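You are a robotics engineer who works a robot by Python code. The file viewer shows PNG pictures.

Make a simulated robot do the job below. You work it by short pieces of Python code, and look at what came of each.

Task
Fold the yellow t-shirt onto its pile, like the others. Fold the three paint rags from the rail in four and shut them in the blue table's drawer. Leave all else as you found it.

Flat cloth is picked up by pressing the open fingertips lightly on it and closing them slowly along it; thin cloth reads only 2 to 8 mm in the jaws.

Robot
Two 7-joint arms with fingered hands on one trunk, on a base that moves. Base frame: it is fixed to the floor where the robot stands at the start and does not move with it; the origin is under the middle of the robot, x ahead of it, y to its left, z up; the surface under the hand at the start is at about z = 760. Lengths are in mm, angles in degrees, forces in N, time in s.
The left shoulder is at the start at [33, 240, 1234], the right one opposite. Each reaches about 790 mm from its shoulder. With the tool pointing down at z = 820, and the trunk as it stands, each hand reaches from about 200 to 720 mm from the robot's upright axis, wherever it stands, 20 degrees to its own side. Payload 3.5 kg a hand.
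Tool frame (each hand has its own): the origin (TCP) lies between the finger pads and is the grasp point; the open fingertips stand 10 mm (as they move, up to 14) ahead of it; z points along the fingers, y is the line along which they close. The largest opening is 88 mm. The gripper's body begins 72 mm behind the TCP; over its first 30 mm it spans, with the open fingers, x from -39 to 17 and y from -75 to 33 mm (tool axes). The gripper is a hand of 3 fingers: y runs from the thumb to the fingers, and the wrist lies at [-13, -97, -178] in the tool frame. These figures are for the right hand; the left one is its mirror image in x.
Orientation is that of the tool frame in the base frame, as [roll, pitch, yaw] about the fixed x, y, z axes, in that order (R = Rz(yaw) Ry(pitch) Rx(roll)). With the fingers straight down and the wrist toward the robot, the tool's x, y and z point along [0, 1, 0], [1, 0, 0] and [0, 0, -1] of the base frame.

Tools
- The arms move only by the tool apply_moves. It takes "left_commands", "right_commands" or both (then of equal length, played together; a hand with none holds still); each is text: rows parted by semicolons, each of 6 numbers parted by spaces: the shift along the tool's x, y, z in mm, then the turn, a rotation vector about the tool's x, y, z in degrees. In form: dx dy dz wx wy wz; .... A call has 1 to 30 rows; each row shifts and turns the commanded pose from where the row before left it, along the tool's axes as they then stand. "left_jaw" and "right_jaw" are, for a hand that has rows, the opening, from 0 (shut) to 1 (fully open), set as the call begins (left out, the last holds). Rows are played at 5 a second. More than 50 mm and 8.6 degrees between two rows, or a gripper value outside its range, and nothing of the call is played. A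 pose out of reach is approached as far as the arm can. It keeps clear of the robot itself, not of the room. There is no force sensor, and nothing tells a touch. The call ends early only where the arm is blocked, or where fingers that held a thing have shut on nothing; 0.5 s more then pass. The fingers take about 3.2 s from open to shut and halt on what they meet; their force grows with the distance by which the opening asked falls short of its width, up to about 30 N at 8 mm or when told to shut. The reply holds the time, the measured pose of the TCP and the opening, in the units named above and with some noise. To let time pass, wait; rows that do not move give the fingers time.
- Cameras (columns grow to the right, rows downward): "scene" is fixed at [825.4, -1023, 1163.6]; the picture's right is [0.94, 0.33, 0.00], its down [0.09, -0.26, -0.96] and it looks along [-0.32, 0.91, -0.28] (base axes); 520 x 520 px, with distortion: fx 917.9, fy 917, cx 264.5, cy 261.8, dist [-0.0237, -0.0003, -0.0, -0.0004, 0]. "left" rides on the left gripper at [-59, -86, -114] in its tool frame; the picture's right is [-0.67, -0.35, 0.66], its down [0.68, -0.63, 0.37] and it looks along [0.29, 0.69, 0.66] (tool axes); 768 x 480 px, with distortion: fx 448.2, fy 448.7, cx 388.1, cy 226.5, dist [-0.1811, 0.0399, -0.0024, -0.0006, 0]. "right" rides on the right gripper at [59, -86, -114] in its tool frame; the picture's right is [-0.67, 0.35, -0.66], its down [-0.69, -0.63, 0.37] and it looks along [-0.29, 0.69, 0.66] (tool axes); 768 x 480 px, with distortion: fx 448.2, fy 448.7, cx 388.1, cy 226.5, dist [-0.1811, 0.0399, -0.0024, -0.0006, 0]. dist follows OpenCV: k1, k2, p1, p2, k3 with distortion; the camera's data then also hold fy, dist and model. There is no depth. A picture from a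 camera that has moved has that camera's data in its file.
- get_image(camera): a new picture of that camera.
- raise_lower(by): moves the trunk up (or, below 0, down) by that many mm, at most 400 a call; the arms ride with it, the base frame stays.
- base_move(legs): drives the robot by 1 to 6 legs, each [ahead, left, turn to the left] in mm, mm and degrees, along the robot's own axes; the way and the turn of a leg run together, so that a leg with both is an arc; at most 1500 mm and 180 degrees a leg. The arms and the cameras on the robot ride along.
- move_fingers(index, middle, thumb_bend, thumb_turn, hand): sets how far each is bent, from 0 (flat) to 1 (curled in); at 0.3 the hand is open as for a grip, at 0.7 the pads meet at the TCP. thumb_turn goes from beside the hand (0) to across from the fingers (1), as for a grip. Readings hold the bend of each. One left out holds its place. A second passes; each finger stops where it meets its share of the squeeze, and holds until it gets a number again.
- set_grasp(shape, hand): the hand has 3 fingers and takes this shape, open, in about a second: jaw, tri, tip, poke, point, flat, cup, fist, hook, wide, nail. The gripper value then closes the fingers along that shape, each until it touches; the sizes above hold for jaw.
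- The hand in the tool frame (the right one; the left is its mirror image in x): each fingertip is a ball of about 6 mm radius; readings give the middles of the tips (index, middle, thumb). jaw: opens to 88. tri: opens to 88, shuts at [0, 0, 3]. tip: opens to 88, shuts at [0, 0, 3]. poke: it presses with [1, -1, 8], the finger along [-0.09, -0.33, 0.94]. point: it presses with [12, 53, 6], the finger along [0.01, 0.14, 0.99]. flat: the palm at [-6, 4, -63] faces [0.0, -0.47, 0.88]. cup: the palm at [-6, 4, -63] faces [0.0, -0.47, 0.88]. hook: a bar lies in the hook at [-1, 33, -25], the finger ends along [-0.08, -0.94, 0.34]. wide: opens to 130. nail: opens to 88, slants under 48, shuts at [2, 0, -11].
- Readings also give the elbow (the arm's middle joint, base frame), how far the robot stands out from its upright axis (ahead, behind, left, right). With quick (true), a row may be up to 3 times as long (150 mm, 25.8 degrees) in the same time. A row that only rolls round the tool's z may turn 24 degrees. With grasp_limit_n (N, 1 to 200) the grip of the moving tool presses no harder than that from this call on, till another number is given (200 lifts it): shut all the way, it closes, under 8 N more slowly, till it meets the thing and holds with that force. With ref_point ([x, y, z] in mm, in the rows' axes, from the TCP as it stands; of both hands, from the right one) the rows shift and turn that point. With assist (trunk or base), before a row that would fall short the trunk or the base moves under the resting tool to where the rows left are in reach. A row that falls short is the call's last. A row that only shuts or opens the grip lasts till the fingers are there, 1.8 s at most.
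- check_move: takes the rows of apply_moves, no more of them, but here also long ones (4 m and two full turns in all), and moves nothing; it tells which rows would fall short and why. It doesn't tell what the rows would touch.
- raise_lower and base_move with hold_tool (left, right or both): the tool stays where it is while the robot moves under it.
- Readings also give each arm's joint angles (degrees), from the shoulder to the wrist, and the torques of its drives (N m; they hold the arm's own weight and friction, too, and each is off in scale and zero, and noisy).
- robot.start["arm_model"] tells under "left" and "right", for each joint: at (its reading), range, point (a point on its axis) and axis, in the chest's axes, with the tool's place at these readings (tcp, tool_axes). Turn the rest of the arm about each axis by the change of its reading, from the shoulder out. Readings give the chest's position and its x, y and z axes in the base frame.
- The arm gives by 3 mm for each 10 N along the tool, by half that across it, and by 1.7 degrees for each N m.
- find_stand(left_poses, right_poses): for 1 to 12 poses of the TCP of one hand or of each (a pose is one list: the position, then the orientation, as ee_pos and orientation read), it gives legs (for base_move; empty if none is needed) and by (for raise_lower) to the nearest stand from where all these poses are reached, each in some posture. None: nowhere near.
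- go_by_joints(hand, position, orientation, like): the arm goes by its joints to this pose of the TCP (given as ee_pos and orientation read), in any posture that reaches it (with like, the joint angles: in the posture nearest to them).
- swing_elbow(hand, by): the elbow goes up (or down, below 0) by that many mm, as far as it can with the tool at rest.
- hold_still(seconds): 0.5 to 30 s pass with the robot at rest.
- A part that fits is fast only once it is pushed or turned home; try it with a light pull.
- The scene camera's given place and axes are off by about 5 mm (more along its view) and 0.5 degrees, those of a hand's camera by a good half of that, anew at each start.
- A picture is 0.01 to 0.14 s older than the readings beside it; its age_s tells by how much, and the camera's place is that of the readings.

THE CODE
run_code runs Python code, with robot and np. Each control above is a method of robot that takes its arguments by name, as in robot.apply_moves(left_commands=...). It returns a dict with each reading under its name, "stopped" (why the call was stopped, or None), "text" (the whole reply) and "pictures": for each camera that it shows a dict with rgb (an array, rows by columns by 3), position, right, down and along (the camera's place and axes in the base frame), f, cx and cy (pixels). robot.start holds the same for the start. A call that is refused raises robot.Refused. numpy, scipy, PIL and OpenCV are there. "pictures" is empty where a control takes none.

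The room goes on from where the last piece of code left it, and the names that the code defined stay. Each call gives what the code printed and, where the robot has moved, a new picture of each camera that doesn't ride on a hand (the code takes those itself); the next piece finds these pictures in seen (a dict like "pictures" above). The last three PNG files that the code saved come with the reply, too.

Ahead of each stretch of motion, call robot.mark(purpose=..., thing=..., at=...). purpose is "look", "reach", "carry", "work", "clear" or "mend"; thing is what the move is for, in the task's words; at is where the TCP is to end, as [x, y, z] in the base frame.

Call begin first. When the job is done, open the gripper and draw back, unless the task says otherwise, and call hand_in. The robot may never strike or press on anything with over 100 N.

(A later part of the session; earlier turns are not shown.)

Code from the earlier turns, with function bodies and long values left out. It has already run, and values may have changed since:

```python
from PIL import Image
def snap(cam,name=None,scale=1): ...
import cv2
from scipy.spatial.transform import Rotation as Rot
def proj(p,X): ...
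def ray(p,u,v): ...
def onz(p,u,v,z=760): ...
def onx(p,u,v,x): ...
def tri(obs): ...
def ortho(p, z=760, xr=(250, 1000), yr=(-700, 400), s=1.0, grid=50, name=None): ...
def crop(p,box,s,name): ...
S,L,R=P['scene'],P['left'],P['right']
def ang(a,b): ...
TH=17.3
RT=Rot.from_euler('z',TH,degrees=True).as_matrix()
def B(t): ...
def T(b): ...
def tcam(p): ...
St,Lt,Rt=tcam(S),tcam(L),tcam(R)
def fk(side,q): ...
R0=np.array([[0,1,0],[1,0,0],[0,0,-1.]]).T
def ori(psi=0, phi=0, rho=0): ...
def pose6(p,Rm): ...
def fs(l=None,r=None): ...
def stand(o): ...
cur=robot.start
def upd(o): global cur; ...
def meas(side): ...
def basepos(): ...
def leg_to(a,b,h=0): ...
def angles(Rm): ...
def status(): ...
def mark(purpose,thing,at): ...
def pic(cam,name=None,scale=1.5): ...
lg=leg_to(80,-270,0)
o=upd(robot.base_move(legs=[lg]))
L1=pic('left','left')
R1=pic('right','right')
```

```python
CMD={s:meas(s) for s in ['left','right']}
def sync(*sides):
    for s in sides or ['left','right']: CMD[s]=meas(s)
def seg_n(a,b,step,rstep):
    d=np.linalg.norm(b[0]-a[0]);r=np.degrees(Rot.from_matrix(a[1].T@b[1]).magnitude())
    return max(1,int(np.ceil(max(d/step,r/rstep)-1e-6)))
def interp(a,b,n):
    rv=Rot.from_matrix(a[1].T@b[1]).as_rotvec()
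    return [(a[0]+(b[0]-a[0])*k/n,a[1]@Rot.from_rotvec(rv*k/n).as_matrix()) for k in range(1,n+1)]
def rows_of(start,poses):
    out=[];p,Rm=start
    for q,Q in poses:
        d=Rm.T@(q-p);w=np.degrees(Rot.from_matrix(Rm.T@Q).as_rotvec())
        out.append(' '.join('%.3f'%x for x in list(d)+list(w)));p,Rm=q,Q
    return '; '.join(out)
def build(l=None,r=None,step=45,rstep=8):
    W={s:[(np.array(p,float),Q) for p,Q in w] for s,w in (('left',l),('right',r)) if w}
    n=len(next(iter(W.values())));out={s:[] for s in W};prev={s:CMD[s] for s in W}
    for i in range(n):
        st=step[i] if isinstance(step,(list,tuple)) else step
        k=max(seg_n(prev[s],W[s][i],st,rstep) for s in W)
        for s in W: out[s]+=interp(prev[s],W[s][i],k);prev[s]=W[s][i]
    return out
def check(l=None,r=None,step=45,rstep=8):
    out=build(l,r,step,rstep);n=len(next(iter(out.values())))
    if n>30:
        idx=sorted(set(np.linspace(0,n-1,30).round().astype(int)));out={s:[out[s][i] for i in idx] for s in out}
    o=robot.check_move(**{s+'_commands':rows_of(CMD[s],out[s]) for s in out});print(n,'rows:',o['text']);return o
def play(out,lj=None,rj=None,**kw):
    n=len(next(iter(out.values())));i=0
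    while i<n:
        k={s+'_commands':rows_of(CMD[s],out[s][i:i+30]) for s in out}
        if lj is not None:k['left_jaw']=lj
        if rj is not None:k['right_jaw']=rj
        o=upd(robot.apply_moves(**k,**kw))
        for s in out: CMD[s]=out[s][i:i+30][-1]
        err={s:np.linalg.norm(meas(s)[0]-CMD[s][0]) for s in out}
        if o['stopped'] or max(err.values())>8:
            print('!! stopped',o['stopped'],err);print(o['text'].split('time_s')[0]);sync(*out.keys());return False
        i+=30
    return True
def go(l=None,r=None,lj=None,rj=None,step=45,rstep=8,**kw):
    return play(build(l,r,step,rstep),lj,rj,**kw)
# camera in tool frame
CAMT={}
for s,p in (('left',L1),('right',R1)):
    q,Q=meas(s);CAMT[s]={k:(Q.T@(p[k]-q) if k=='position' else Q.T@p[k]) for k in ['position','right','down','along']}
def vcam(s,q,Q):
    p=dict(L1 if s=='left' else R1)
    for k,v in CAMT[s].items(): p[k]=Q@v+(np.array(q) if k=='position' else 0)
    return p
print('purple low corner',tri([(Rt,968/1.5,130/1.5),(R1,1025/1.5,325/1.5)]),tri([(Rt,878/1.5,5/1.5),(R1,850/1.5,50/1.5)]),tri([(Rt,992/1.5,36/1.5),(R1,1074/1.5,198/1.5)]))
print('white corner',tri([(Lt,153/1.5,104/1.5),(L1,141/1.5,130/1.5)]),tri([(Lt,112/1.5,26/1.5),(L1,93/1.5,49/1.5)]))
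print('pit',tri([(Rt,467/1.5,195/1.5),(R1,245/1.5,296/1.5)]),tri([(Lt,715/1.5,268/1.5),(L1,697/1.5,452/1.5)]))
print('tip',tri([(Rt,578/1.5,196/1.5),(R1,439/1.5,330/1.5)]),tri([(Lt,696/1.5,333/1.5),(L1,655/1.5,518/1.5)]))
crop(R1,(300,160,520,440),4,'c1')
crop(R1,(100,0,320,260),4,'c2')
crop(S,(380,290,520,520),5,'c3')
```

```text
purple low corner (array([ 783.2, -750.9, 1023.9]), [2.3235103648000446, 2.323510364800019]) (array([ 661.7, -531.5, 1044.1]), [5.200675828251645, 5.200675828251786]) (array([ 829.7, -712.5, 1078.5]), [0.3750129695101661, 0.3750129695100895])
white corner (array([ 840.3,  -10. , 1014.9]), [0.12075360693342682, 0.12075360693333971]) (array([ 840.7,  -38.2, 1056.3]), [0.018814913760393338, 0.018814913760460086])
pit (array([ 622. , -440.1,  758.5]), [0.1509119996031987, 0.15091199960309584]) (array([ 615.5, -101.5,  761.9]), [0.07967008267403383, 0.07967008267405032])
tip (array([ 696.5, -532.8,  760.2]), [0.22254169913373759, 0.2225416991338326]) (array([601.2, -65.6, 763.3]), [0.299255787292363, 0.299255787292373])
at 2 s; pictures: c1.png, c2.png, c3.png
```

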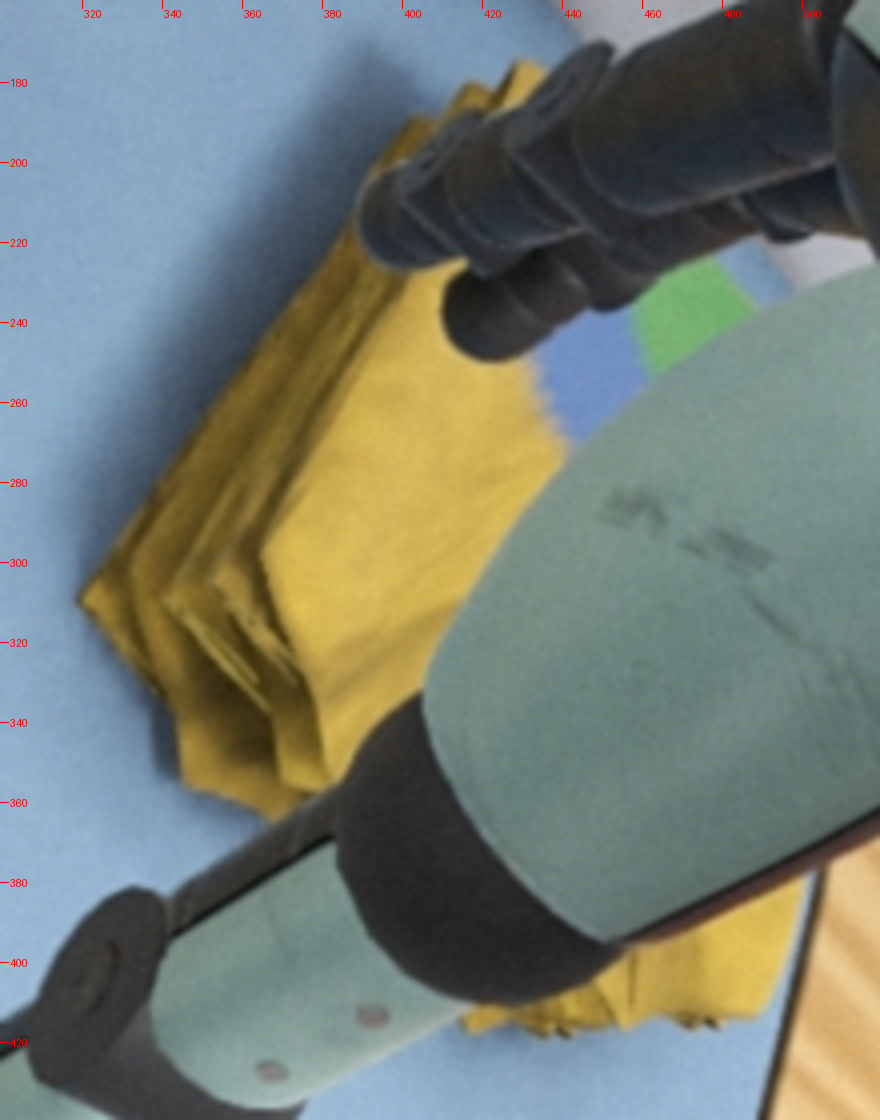

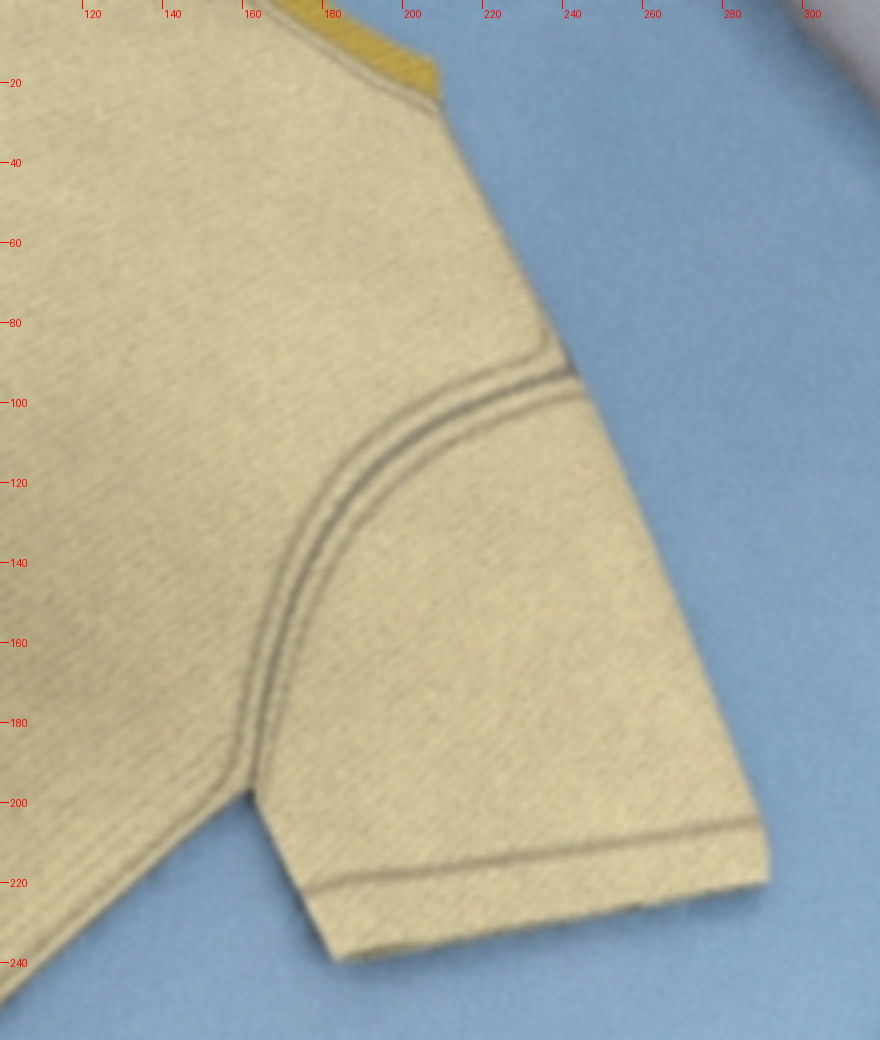

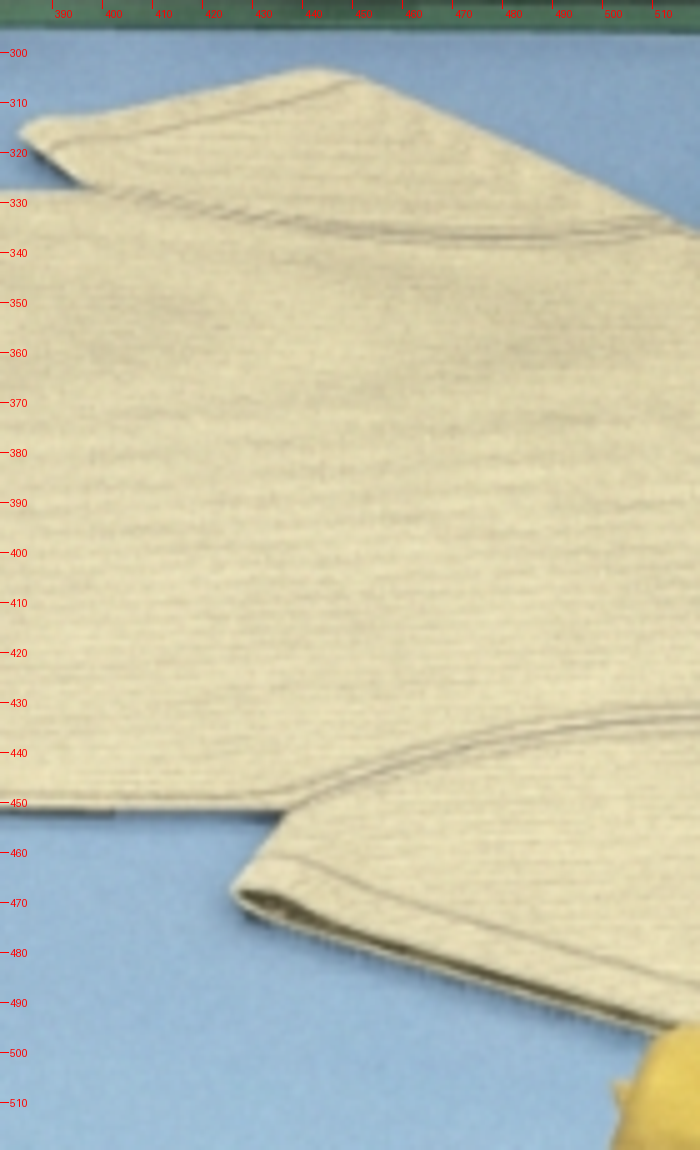

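```python
HP=np.array([(385,205),(450,165),(505,145),(530,136),(620,165),(735,250),(768,225),(768,480),(650,480),(565,345),(460,400),(300,472),(274,440),(310,385),(385,350),(400,330),(405,305),(445,262),(410,252)],np.float32)
def free_margin(s,uv):
    m=[]
    for u,v in uv:
        if s=='left': u=2*388.1-u-6
        m.append(min(-cv2.pointPolygonTest(HP,(float(u),float(v)),True),u,v,768-u,480-v))
    return min(m)
pile=np.array([[620,-600,760],[850,-600,760],[620,-850,760],[850,-850,820],[620,-850,820],[850,-600,820],[735,-850,820],[620,-720,760]])
p0,Q0=CMD['right'];res=[]
for a in range(480,641,40):
  for b in range(-540,-821,-40):
    for z in (980,1020,1060):
      for psi in range(0,-61,-10):
        for phi in (0,-10,-20):
          m=free_margin('right',proj(vcam('right',[a,b,z],ori(psi,phi)),pile))
          if m>8: res.append((np.linalg.norm(np.array([a,b,z])-p0)/45+np.hypot(psi,phi)/8,a,b,z,psi,phi,round(m)))
res.sort();print(*res[:12],sep='\n')
```

```text
(np.float64(5.366070605949792), 480, -700, 1060, -10, 0, 12)
(np.float64(5.434522394335837), 520, -780, 1020, 0, 0, 11)
(np.float64(5.658879972523416), 520, -780, 1060, 0, 0, 10)
(np.float64(5.727411241911755), 480, -780, 1060, 0, 0, 19)
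(np.float64(5.729123184786336), 560, -780, 1060, 0, 0, 13)
(np.float64(5.755992853582006), 520, -660, 1060, -20, 0, 14)
(np.float64(5.81216056790431), 520, -740, 1020, -10, 0, 14)
(np.float64(6.077235019784086), 520, -740, 1060, -10, 0, 28)
(np.float64(6.157393903772184), 480, -740, 1060, -10, 0, 23)
(np.float64(6.159391801359877), 560, -740, 1060, -10, 0, 8)
(np.float64(6.47062907921525), 480, -620, 1060, -30, 0, 10)
(np.float64(6.505681675597387), 520, -820, 1060, 0, 0, 14)
at 2 s; pictures: none, as the robot has not moved
```

```python
w=[([510,-750,1030],ori(-12))]
check(r=w)
mark('look','pile of yellow t-shirts',w[-1][0])
go(r=w);status()
R2=pic('right','right')
ortho(R2,z=815,xr=(520,960),yr=(-960,-500),s=2,name='o1')
```

```text
5 rows: every row is in reach
right fingertips at the last pose, as now bent (base frame): [[756.0, -554.0, 1031.0], [758.0, -567.0, 1030.0], [658.0, -568.0, 1032.0]]
t 4.5 stopped None base [  78.6 -256.8    0.4] trunk [-310.0, 144.0] chest [  66.6 -259.7 1234.8] bow 3.4
  left [ 528.8 -137.   921.5] [ 0.7 -0.2  0.1] w 87.8 elbow [196.3 -59.1 948. ] q [  16.4   -6.   -12.1  114.8   23.9 -112.5   49.2]
  right [ 508.7 -747.7 1032.5] [-11.9  -0.   -0.3] w 87.8 elbow [ 190.8 -705.7 1029. ] q [  13.8   42.2   28.9  110.4   79.4 -120.2   47.1]
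at 5 s; pictures: scene, right.png, o1.png
```

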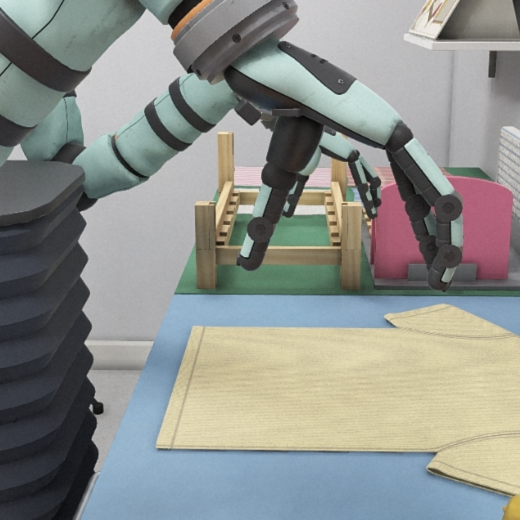

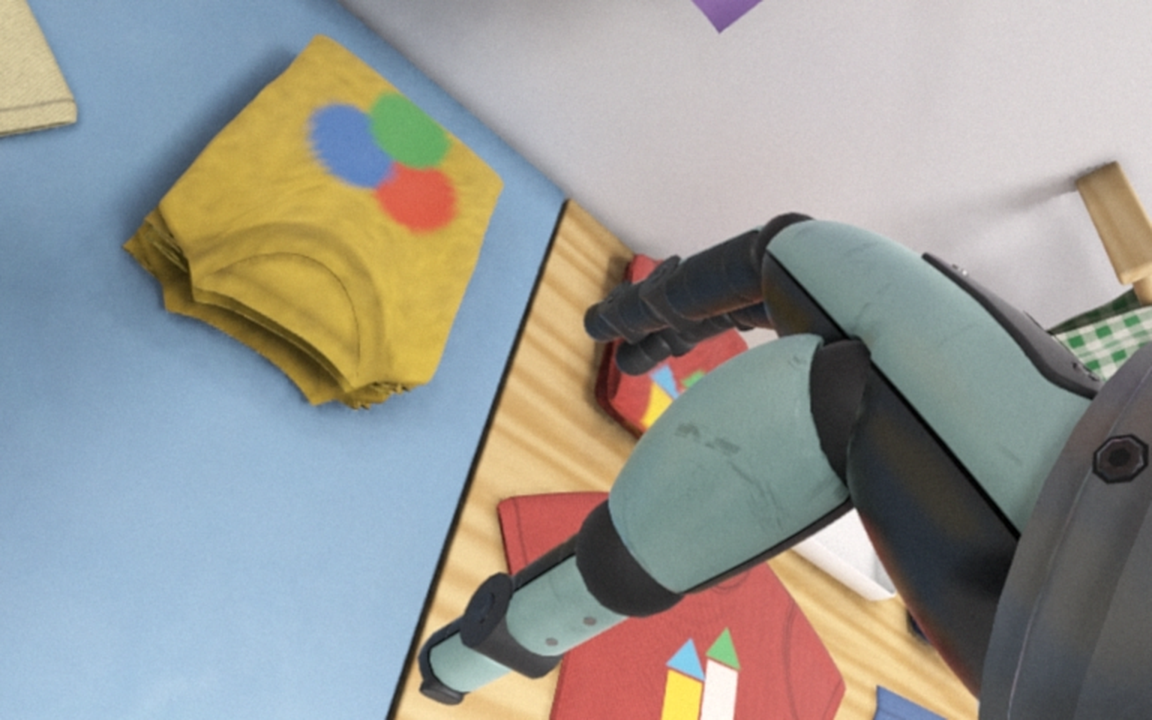

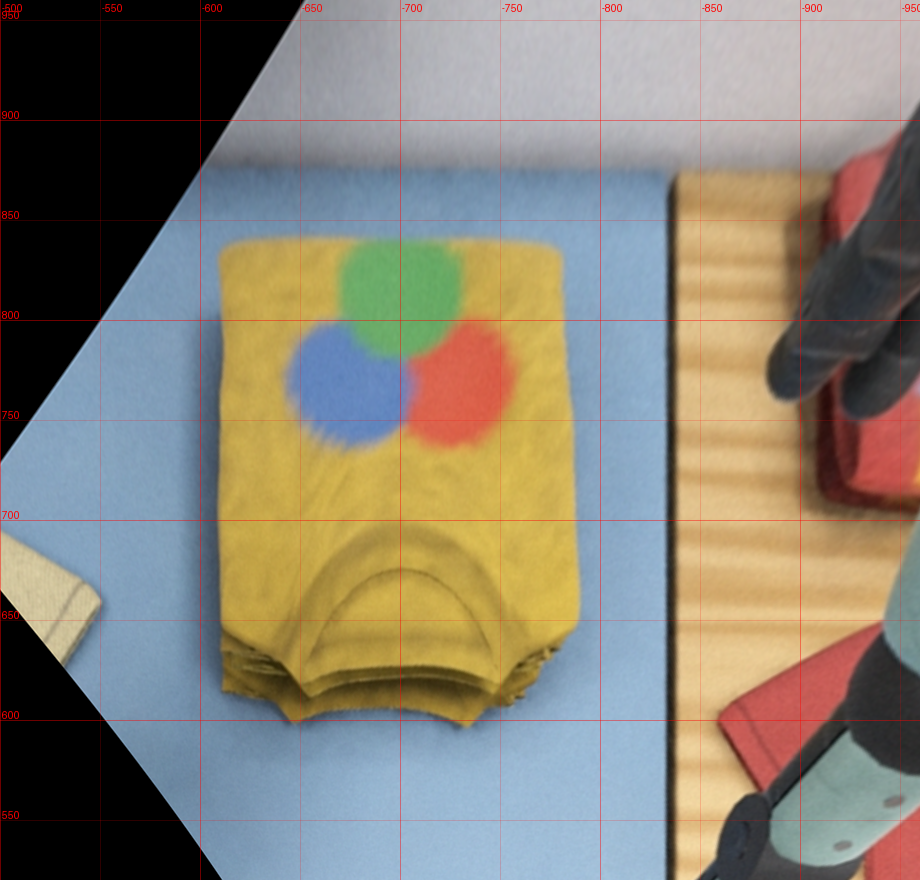

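```python
crop(R2,(320,310,600,480),4,'c1')
ortho(L1,z=762,xr=(560,840),yr=(-340,20),s=3,grid=0,name='c2')
crop(R2,(0,10,350,290),3,'c3')
print('pile far left',tri([(R2,319/1.5,35/1.5),(Rt,461,80),(R1,431,174)]))
print('pile near left',tri([(R2,160/1.5,208/1.5),(R1,365,297)]))
print('pile near right',tri([(R2,430/1.5,381/1.5),(R1,490,413)]))
print('green',tri([(R2,410/1.5,131/1.5),(Rt,499,125)]),'blue',tri([(R2,351/1.5,145/1.5),(Rt,489,134)]))
print('purple corner',tri([(R2,720/1.5,33/1.5),(Rt,968/1.5,130/1.5)]),tri([(R2,720/1.5,33/1.5),(R1,1040/1.5,335/1.5)]))
```

```text
pile far left (array([ 835.1, -611. ,  814.1]), [0.21441524537041468, 0.47006590441814744, 0.6636756934273799])
pile near left (array([ 648.8, -612. ,  811.8]), [1.1360842807895881, 1.1360842807895937])
pile near right (array([ 649.1, -790.1,  813.2]), [0.8862172072034148, 0.886217207203431])
green (array([ 814.4, -701.5,  813.2]), [1.052899172431417, 1.0528991724316288]) blue (array([ 768. , -674.2,  814.3]), [0.2678490450584481, 0.2678490450585109])
purple corner (array([ 835.5, -797.3, 1014.6]), [0.29796129234806085, 0.29796129234808266]) (array([ 821.9, -792.1, 1021.3]), [2.4313036817780187, 2.43130368177815])
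at 5 s; pictures: c1.png, c2.png, c3.png
```

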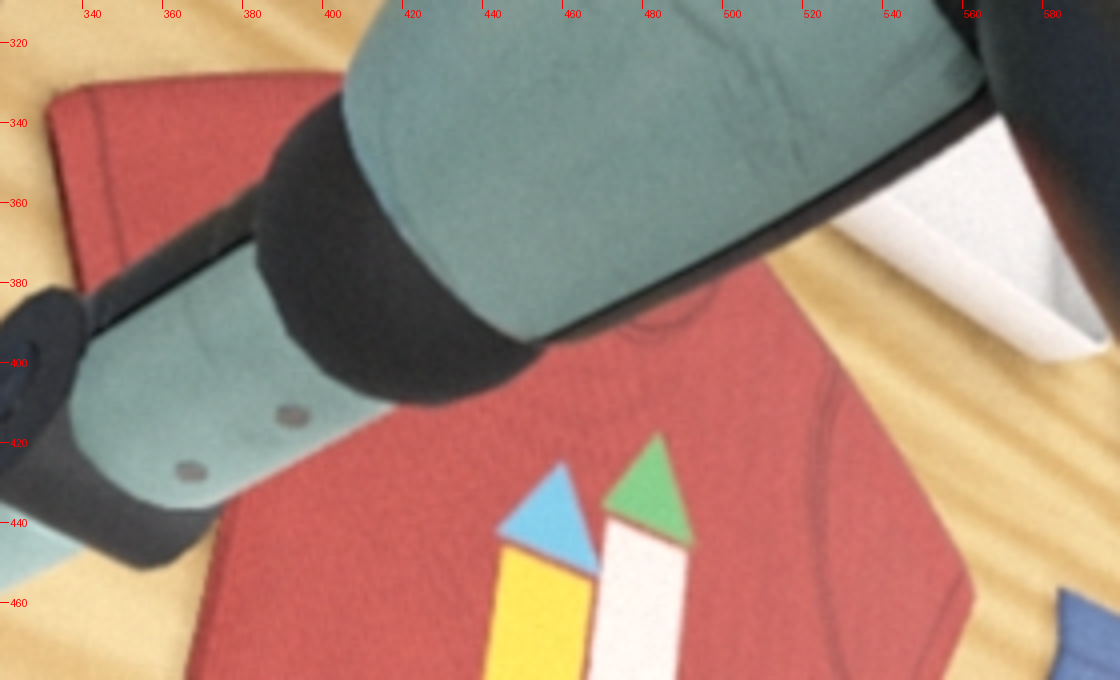

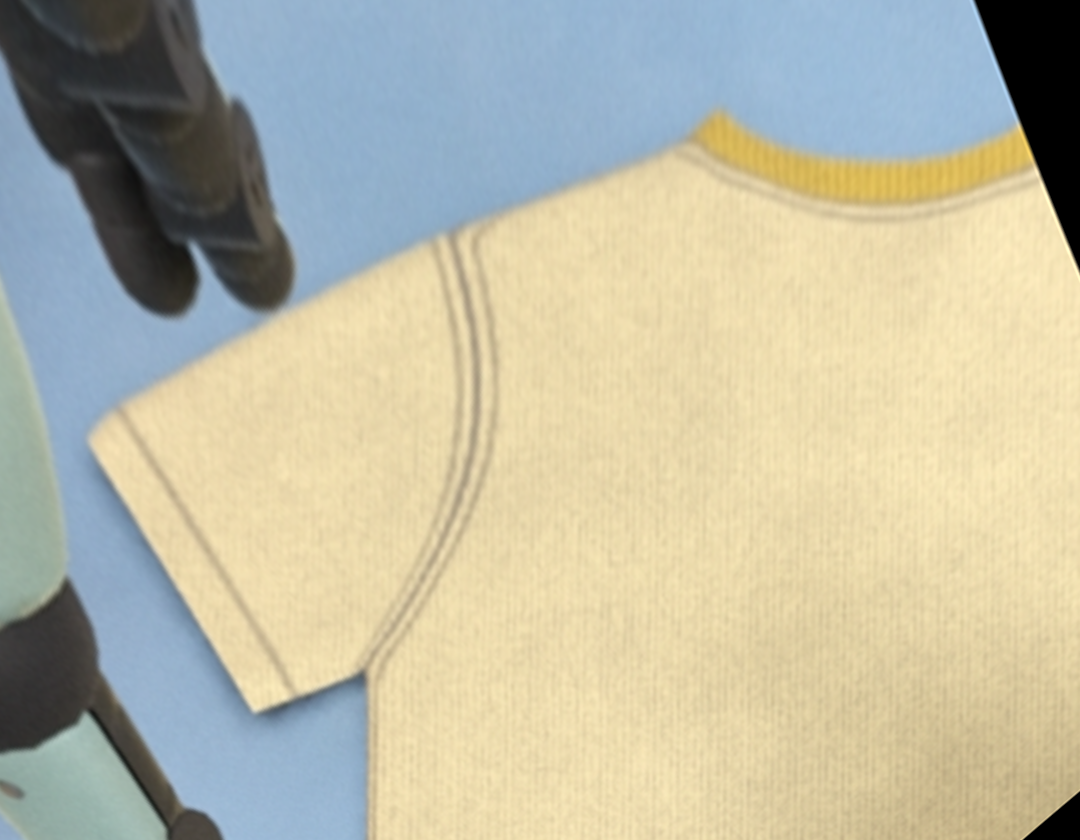

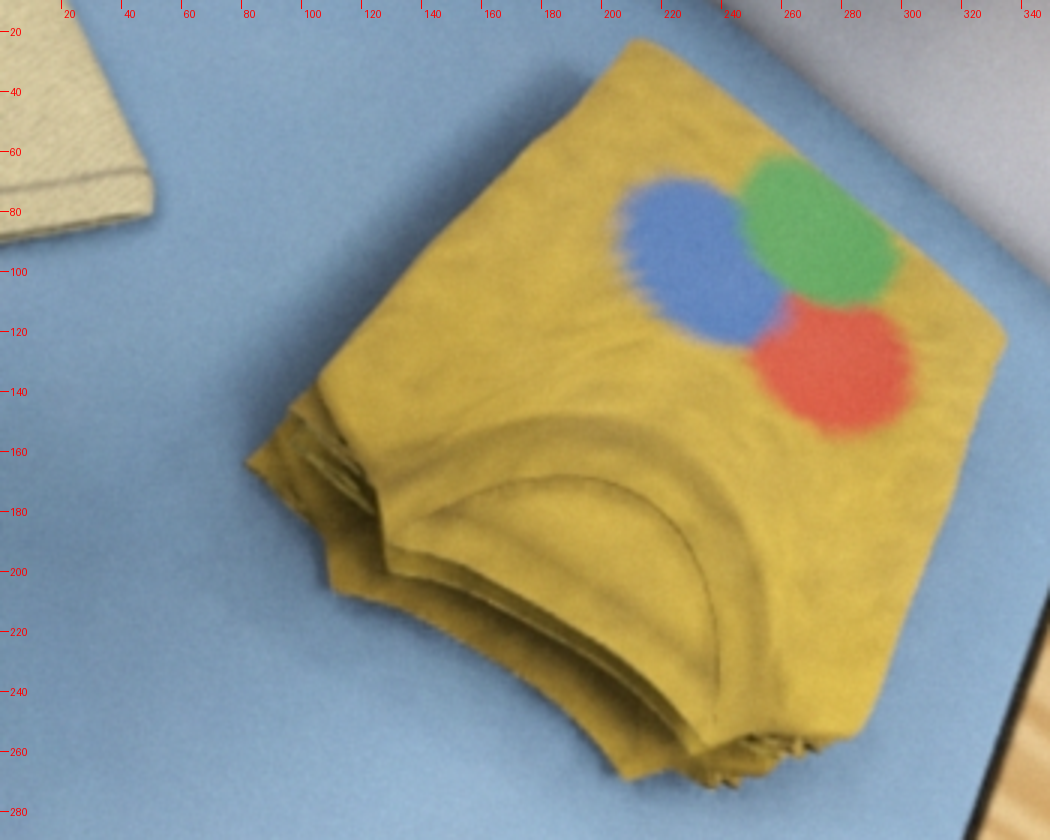

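```python
def avgpic(cam,n=8):
    ps=[pic(cam) for _ in range(n)]
    p=dict(ps[0]);p['f32']=np.mean([q['rgb'].astype(np.float32) for q in ps],0);p['rgb']=p['f32'].round().astype(np.uint8);return p
Sa=avgpic('scene',10)
a=Sa['f32']
for u in (430,433,436,470,490):
    v0=int(466+(u-428)*0.33) if u>440 else 464
    print(u,[tuple(a[v,u].round().astype(int).tolist()) for v in range(v0-1,v0+12)])
print('pale',a[440,450],'pile',a[510,515])
q=dict(Sa);q['rgb']=(255*(a/255)**0.6).astype(np.uint8)
crop(q,(420,455,520,510),12,'c1')
crop(q,(140,315,230,460),7,'c2')
```

```text
430 [(205, 202, 178), (209, 201, 170), (214, 205, 170), (202, 196, 162), (177, 172, 144), (97, 93, 70), (66, 62, 42), (99, 96, 77), (143, 145, 130), (103, 109, 104), (68, 81, 87), (73, 90, 105), (85, 106, 125)]
433 [(213, 203, 166), (211, 201, 163), (212, 201, 164), (210, 200, 165), (187, 180, 149), (137, 131, 105), (77, 72, 50), (72, 66, 48), (69, 65, 47), (104, 103, 88), (119, 122, 114), (82, 92, 95), (75, 91, 104)]
436 [(219, 209, 171), (213, 202, 163), (214, 203, 164), (214, 205, 167), (211, 202, 166), (179, 171, 141), (114, 107, 82), (74, 67, 48), (70, 65, 47), (76, 72, 54), (103, 100, 84), (130, 132, 123), (96, 106, 110)]
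470 [(220, 210, 172), (221, 212, 175), (197, 188, 155), (157, 150, 121), (100, 94, 68), (110, 105, 82), (151, 151, 136), (110, 118, 117), (90, 106, 118), (102, 124, 143), (108, 133, 156), (117, 144, 168), (124, 153, 178)]
490 [(212, 203, 168), (194, 187, 154), (134, 127, 100), (83, 77, 53), (105, 102, 81), (142, 144, 132), (110, 120, 121), (104, 122, 136), (109, 133, 153), (115, 142, 164), (124, 152, 176), (134, 163, 187), (136, 166, 190)]
pale [218.8 208.8 169.8] pile [200.2 171.3  79.9]
at 5 s; pictures: c1.png, c2.png
```

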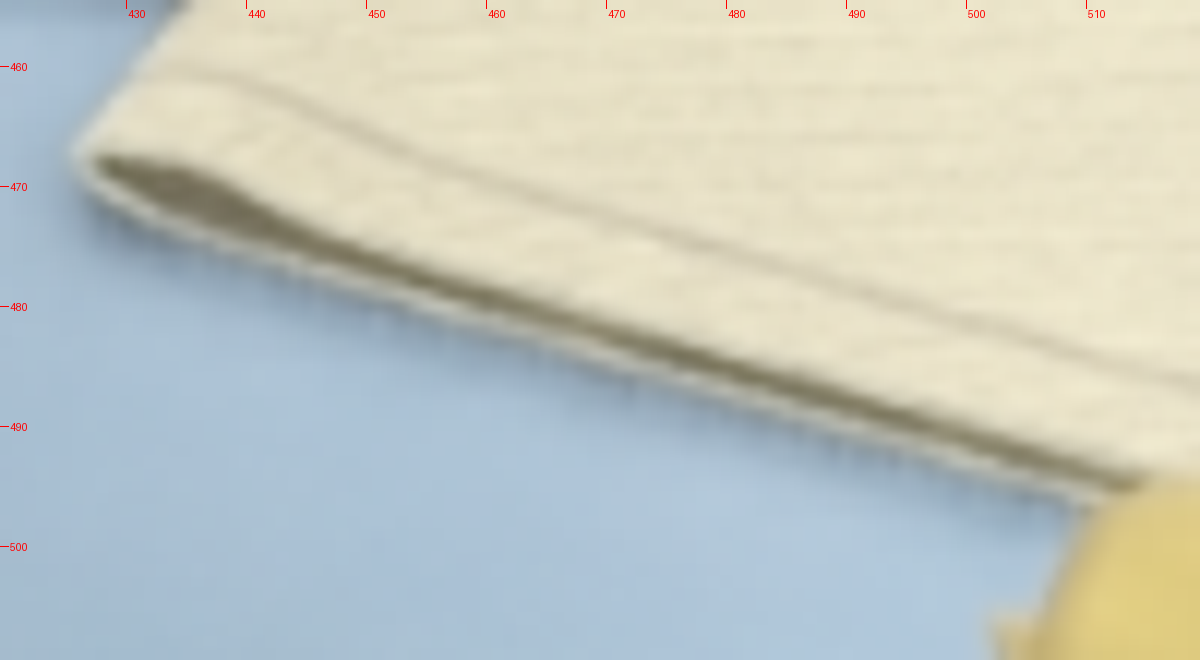

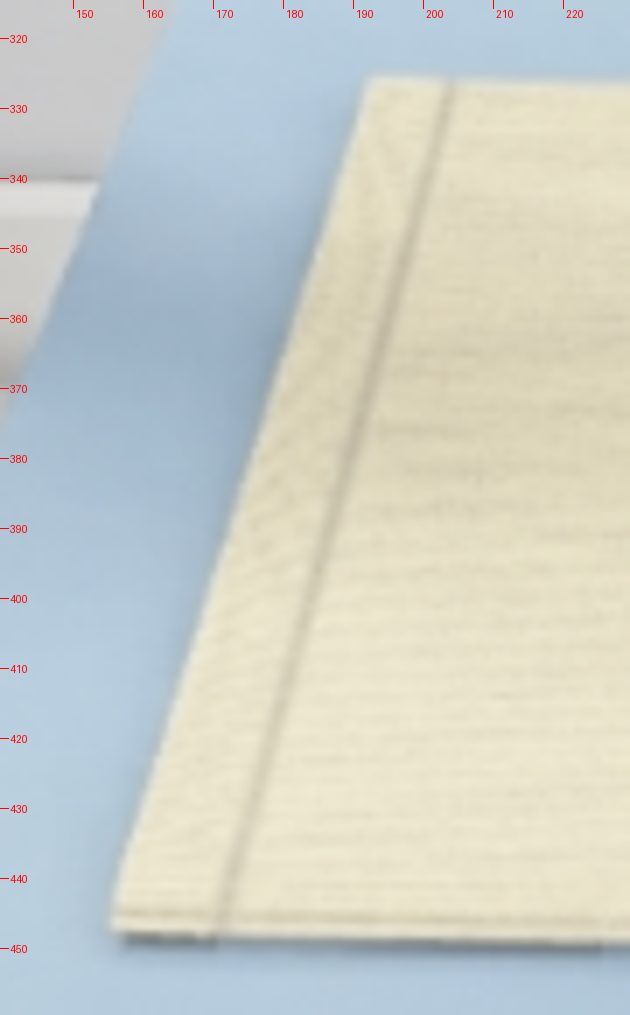

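```python
mark('reach','yellow t-shirt',[510,-750,870])
o=upd(robot.raise_lower(by=-160,hold_tool='left'));status();sync()
print(o['text'][:300])
R3=pic('right','right')
```

```text
t 5.5 stopped None base [  78.6 -256.8    0.4] trunk [-297.0, 158.0] chest [  69.8 -259.7 1220.8] bow 4.0
  left [ 529.  -137.6  922.2] [ 0.7 -0.1  0.1] w 87.8 elbow [202.5 -69.4 936. ] q [  17.8   -7.8  -10.9  116.8   24.6 -116.4   49.2]
  right [ 508.2 -747.6 1019.4] [-11.9   0.1  -0.3] w 87.8 elbow [ 191.4 -706.9 1014. ] q [  13.7   42.4   29.5  111.2   80.1 -120.5   47.5]
time_s: 5.5
left_ee_pos: [546.0, 25.9, 922.2]
left_orientation: [-179.9, -0.1, 108.0]
left_grip_width: 87.8
left_shape: jaw
left_bend: [0.3, 0.3, 0.3, 0.97]
left_fingertips: [[-4.4, 49.8, 2.2], [9.2, 50.3, 2.0], [-0.1, -50.1, 1.2]]
left_joint angles: [17.8, -7.8, -10.9, 116.8, 24.6, -116.4, 49.2]
le
at 6 s; pictures: scene, right.png
```

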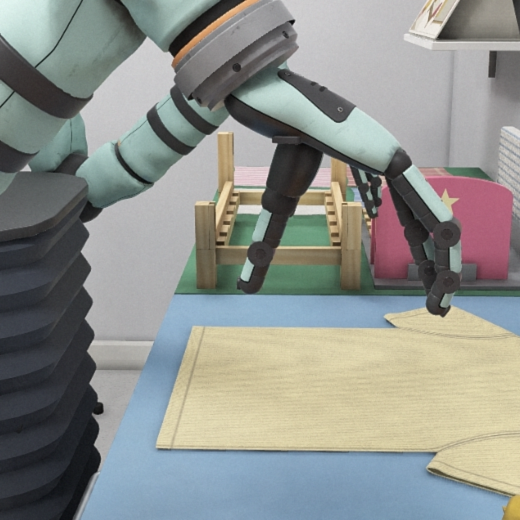

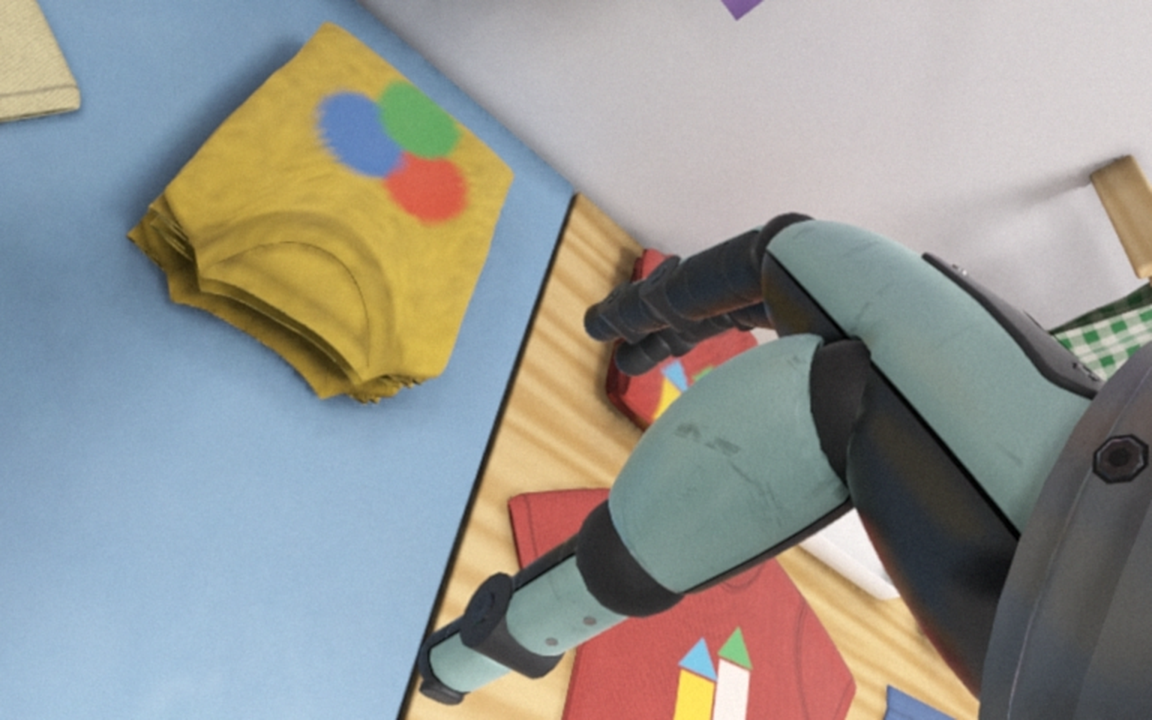

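```python
print(o['text']);print({k:v for k,v in o.items() if k not in ('text','pictures')}.keys())
```

```text
time_s: 5.5
left_ee_pos: [546.0, 25.9, 922.2]
left_orientation: [-179.9, -0.1, 108.0]
left_grip_width: 87.8
left_shape: jaw
left_bend: [0.3, 0.3, 0.3, 0.97]
left_fingertips: [[-4.4, 49.8, 2.2], [9.2, 50.3, 2.0], [-0.1, -50.1, 1.2]]
left_joint angles: [17.8, -7.8, -10.9, 116.8, 24.6, -116.4, 49.2]
left_joint torques: [6.41, -1.45, -0.86, 6.13, -0.16, 0.3, 0.04]
left_elbow: [214.0, -6.0, 936.0]
left hand out of reach, approached as far as the arm can: row 1
right_ee_pos: [707.5, -562.7, 1019.4]
right_orientation: [179.9, 0.3, 95.4]
right_grip_width: 87.8
right_shape: jaw
right_bend: [0.3, 0.3, 0.3, 0.97]
right_fingertips: [[5.4, 48.8, 2.3], [-9.0, 49.9, 3.3], [0.5, -49.5, 0.8]]
right_joint angles: [13.7, 42.4, 29.5, 111.2, 80.1, -120.5, 47.5]
right_joint torques: [5.34, 8.6, 2.77, 2.16, -0.2, 0.35, -0.12]
right_elbow: [393.0, -618.0, 1014.0]
trunk travel left (down, up): [-297.0, 158.0]
robot x, y, heading: [151.4, -221.8, 17.7]
stands out: [520.0, 240.0, 300.0, 540.0]
chest position: [143.9, -227.2, 1220.8]
chest axes: [[0.9491, 0.3073, -0.0695], [-0.308, 0.9514, 0.0014], [0.0665, 0.0201, 0.9976]]
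dict_keys(['stopped', 'time_s', 'left_ee_pos', 'left_orientation', 'left_grip_width', 'left_shape', 'left_bend', 'left_fingertips', 'left_joint angles', 'left_joint torques', 'left_elbow', 'left hand out of reach, approached as far as the arm can', 'right_ee_pos', 'right_orientation', 'right_grip_width', 'right_shape', 'right_bend', 'right_fingertips', 'right_joint angles', 'right_joint torques', 'right_elbow', 'trunk travel left (down, up)', 'robot x, y, heading', 'stands out', 'chest position', 'chest axes'])
at 6 s; pictures: none, as the robot has not moved
```

```python
for pl in (-30,-60,-90):
    for pr in (0,30,58,90):
        o=fs([([372,-425,763],ori(pl)),([372,-350,840],ori(pl)),([372,-290,770],ori(pl))],[([680,-515,763],ori(pr)),([680,-350,920],ori(pr)),([680,-205,770],ori(pr))])
        print(pl,pr,stand(o),o['legs'])
check(l=[([372,-425,900],ori(-75)),([372,-425,763],ori(-75)),([372,-290,770],ori(-75))])
```

```text
-30 0 (79, -257, 0.4, -100.0) []
-30 30 (79, -257, 0.4, -100.0) []
-30 58 (6, -557, 60.4, -200.0) [[-75.0, -300.0, 0.0], [0.0, 0.0, 60.0]]
-30 90 (6, -557, 60.4, -200.0) [[-75.0, -300.0, 0.0], [0.0, 0.0, 60.0]]
-60 0 (4, -332, 30.4, -200.0) [[-75.0, -75.0, 0.0], [0.0, 0.0, 30.0]]
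-60 30 (4, -332, 30.4, -200.0) [[-75.0, -75.0, 0.0], [0.0, 0.0, 30.0]]
-60 58 (4, -332, 30.4, -200.0) [[-75.0, -75.0, 0.0], [0.0, 0.0, 30.0]]
-60 90 (80, -407, 30.4, -200.0) [[0.0, -150.0, 0.0], [0.0, 0.0, 30.0]]
-90 0 (79, -257, 0.4, -200.0) []
-90 30 (79, -257, 0.4, -200.0) []
-90 58 (79, -257, 15.4, -200.0) [[0.0, 0.0, 15.0]]
-90 90 (79, -257, 15.4, -200.0) [[0.0, 0.0, 15.0]]
18 rows: every row is in reach
left fingertips at the last pose, as now bent (base frame): [[462.0, -209.0, 769.0], [474.0, -203.0, 768.0], [413.0, -123.0, 770.0]]
at 6 s; pictures: scene
```

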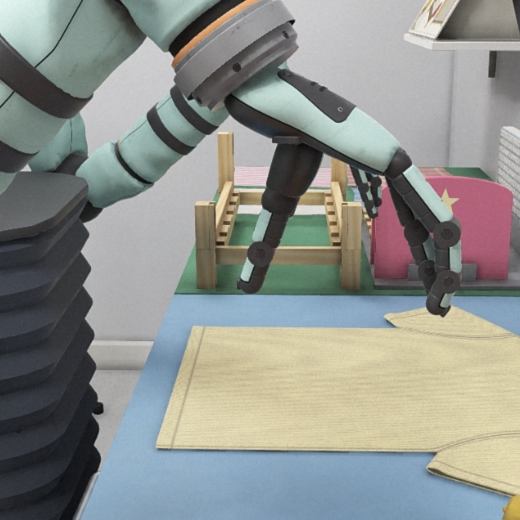

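```python
def tips(s):
    p,Q=meas(s);return p+np.array(cur[s+'_fingertips'])@Q.T
for rho in (25,-25): print(rho,ori(90,0,rho)[:,2])
RL=ori(-90);RR=ori(90,0,20)
l=[([450,-290,930],ori(-45)),([372,-415,930],RL)]
r=[([590,-610,990],ori(39,0,10)),([686,-506,940],RR)]
check(l,r)
```

```text
25 [-0.4  0.  -0.9]
-25 [ 0.4 -0.  -0.9]
14 rows: right hand would fall short: row 12, 13, 14 (row 12: the arm is stretched; short by 5.0 mm and 1.0 degrees; the last pose is in reach with the trunk moved by -150.0 mm; with assist the robot looks for a place from which the rows are in reach)
left fingertips at the last pose, as now bent (base frame): [[487.0, -333.0, 929.0], [501.0, -330.0, 928.0], [462.0, -237.0, 930.0]]
right fingertips at the last pose, as now bent (base frame): [[786.0, -234.0, 940.0], [798.0, -229.0, 935.0], [821.0, -327.0, 939.0]]
at 6 s; pictures: scene
```

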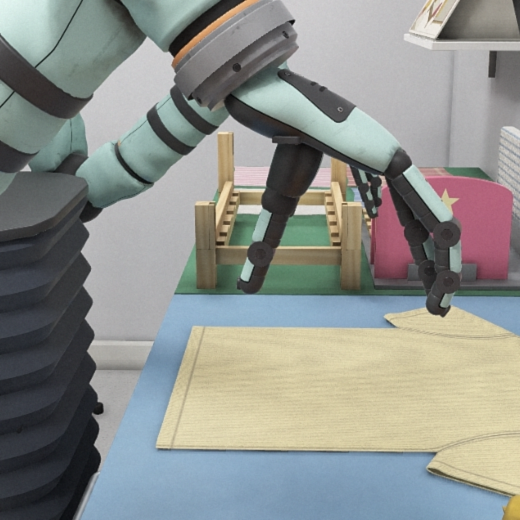

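```python
RR=ori(90,0,-20)
r=[([590,-610,990],ori(39,0,-10)),([686,-506,950],RR)]
l=[([450,-290,935],ori(-45)),([372,-415,945],RL)]
o=check(l,r)
if 'every row' in o['text']:
    mark('reach','yellow t-shirt',[686,-506,820])
    ok=go(l,r,lj=0.41,rj=0.41);status()
    print(cur['left_fingertips'],cur['right_fingertips'])
    L4=pic('left','left');R4=pic('right','right')
```

```text
14 rows: every row is in reach
left fingertips at the last pose, as now bent (base frame): [[487.0, -333.0, 943.0], [501.0, -330.0, 942.0], [462.0, -237.0, 944.0]]
right fingertips at the last pose, as now bent (base frame): [[788.0, -234.0, 947.0], [800.0, -229.0, 951.0], [821.0, -327.0, 950.0]]
t 9.3 stopped None base [  78.6 -256.8    0.4] trunk [-297.0, 158.0] chest [  71.5 -259.5 1221.1] bow 4.1
  left [ 371.7 -414.2  944.6] [-90.1   0.1   0.1] w 36.6 elbow [ 355.1  -43.6 1036. ] q [ 54.2   7.1 -59.3 104.1  77.6 -88.8  25.2]
  right [ 686.8 -506.7  950.2] [ 90.    0.2 -19.8] w 36.0 elbow [ 357.4 -587.9 1053. ] q [  48.3   25.2    5.4   63.3   93.2 -110.1  -55.3]
[[-5.6, 23.6, 2.7], [9.1, 23.3, 3.8], [0.0, -24.5, 2.4]] [[5.3, 23.8, 2.6], [-9.2, 24.5, 2.8], [0.4, -24.2, 1.9]]
at 9 s; pictures: scene, left.png, right.png
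```

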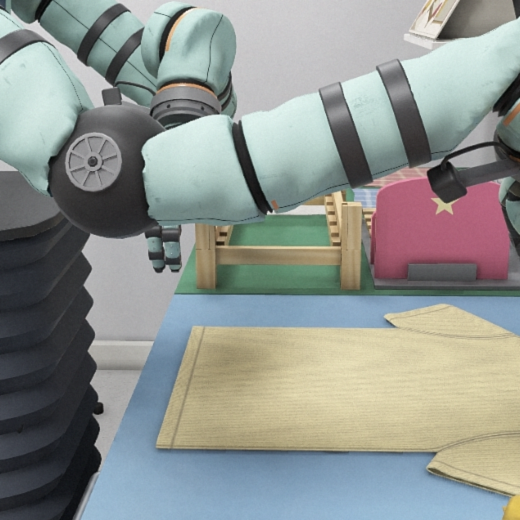

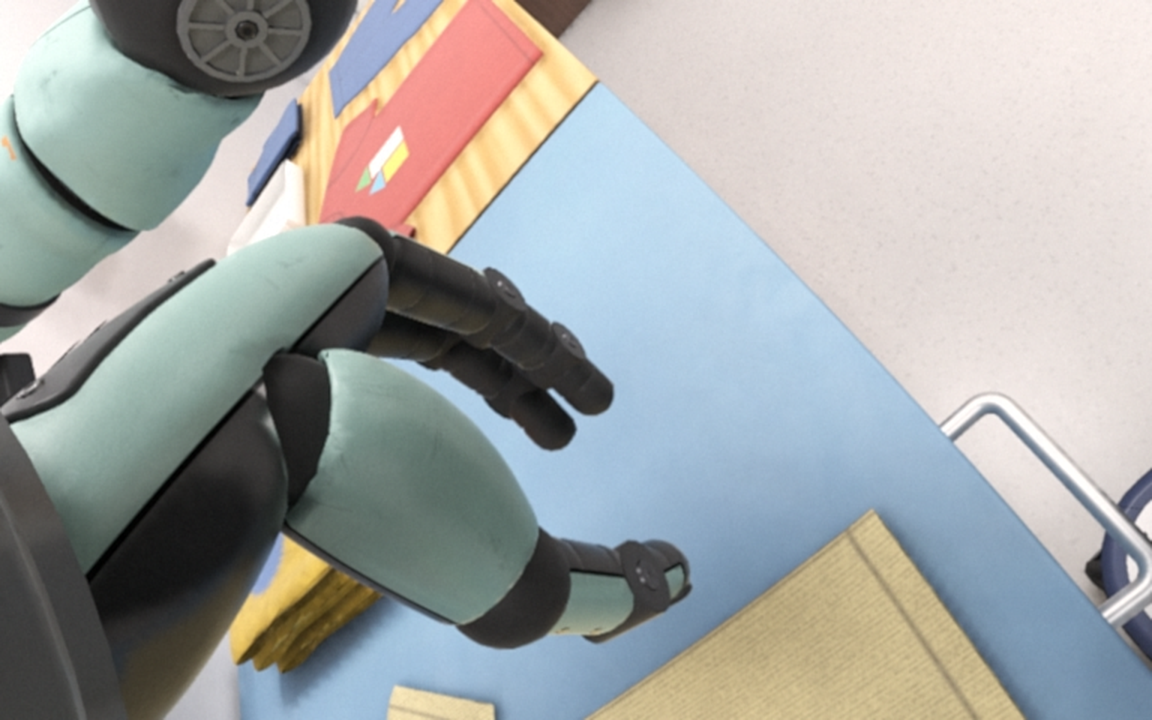

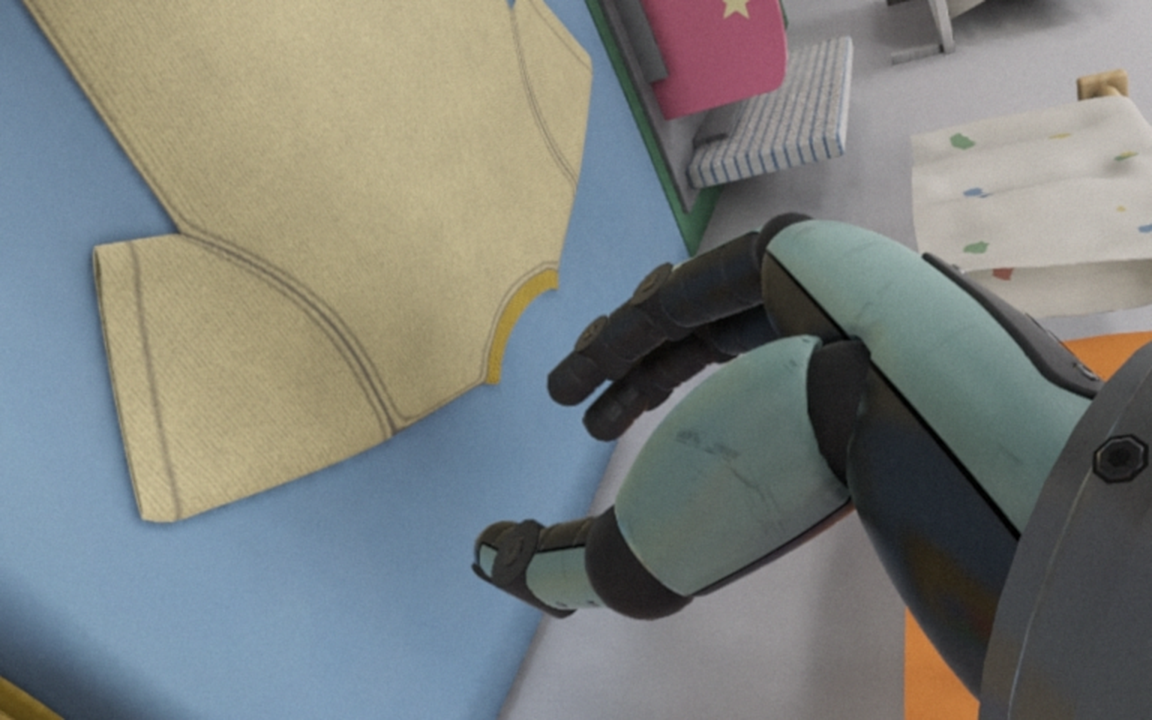

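```python
mark('reach','yellow t-shirt',[686,-506,820])
o=upd(robot.raise_lower(by=-130));status();sync()
print([k for k in o if 'hand' in k])
L5=pic('left','left');R5=pic('right','right')
print('handle',tri([(L4,990/1.5,403/1.5),(Rt,308/1.5,703/1.5)]),tri([(L4,1150/1.5,575/1.5),(Rt,105/1.5,645/1.5)]))
print('hem',tri([(L4,873/1.5,510/1.5),(Rt,347/1.5,547/1.5)]))
print('pit',tri([(R4,179/1.5,233/1.5),(R1,245/1.5,296/1.5)]),'tip',tri([(R4,142/1.5,519/1.5),(R1,439/1.5,330/1.5)]))
```

```text
t 11.5 stopped None base [  78.7 -256.8    0.4] trunk [-167.0, 288.0] chest [ 116.5 -258.9 1085.3] bow 12.7
  left [ 370.3 -413.6  815.6] [-90.1   0.1   0.3] w 36.6 elbow [445.8 -38.3 962. ] q [ 77.8  15.2 -73.  113.2  75.1 -75.6  41.9]
  right [ 685.7 -506.3  822. ] [ 89.9   0.1 -19.9] w 36.0 elbow [ 363.7 -668.4  925. ] q [ 48.5  45.1 -13.2  81.5 108.1 -94.2 -48.1]
[]
handle (array([ 284.4, -468.9,  672.7]), [3.1089542740638474, 3.1089542740635663]) (array([ 284.5, -352.6,  656.4]), [3.437576160875714, 3.4375761608756767])
hem (array([ 359.9, -436.7,  754.8]), [2.5469504988914924, 2.5469504988914258])
pit (array([ 619.8, -440.3,  763.3]), [0.35226633022470577, 0.35226633022488796]) tip (array([ 693.5, -531.8,  764.6]), [0.3348236807792204, 0.3348236807793515])
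at 11 s; pictures: scene, left.png, right.png
```

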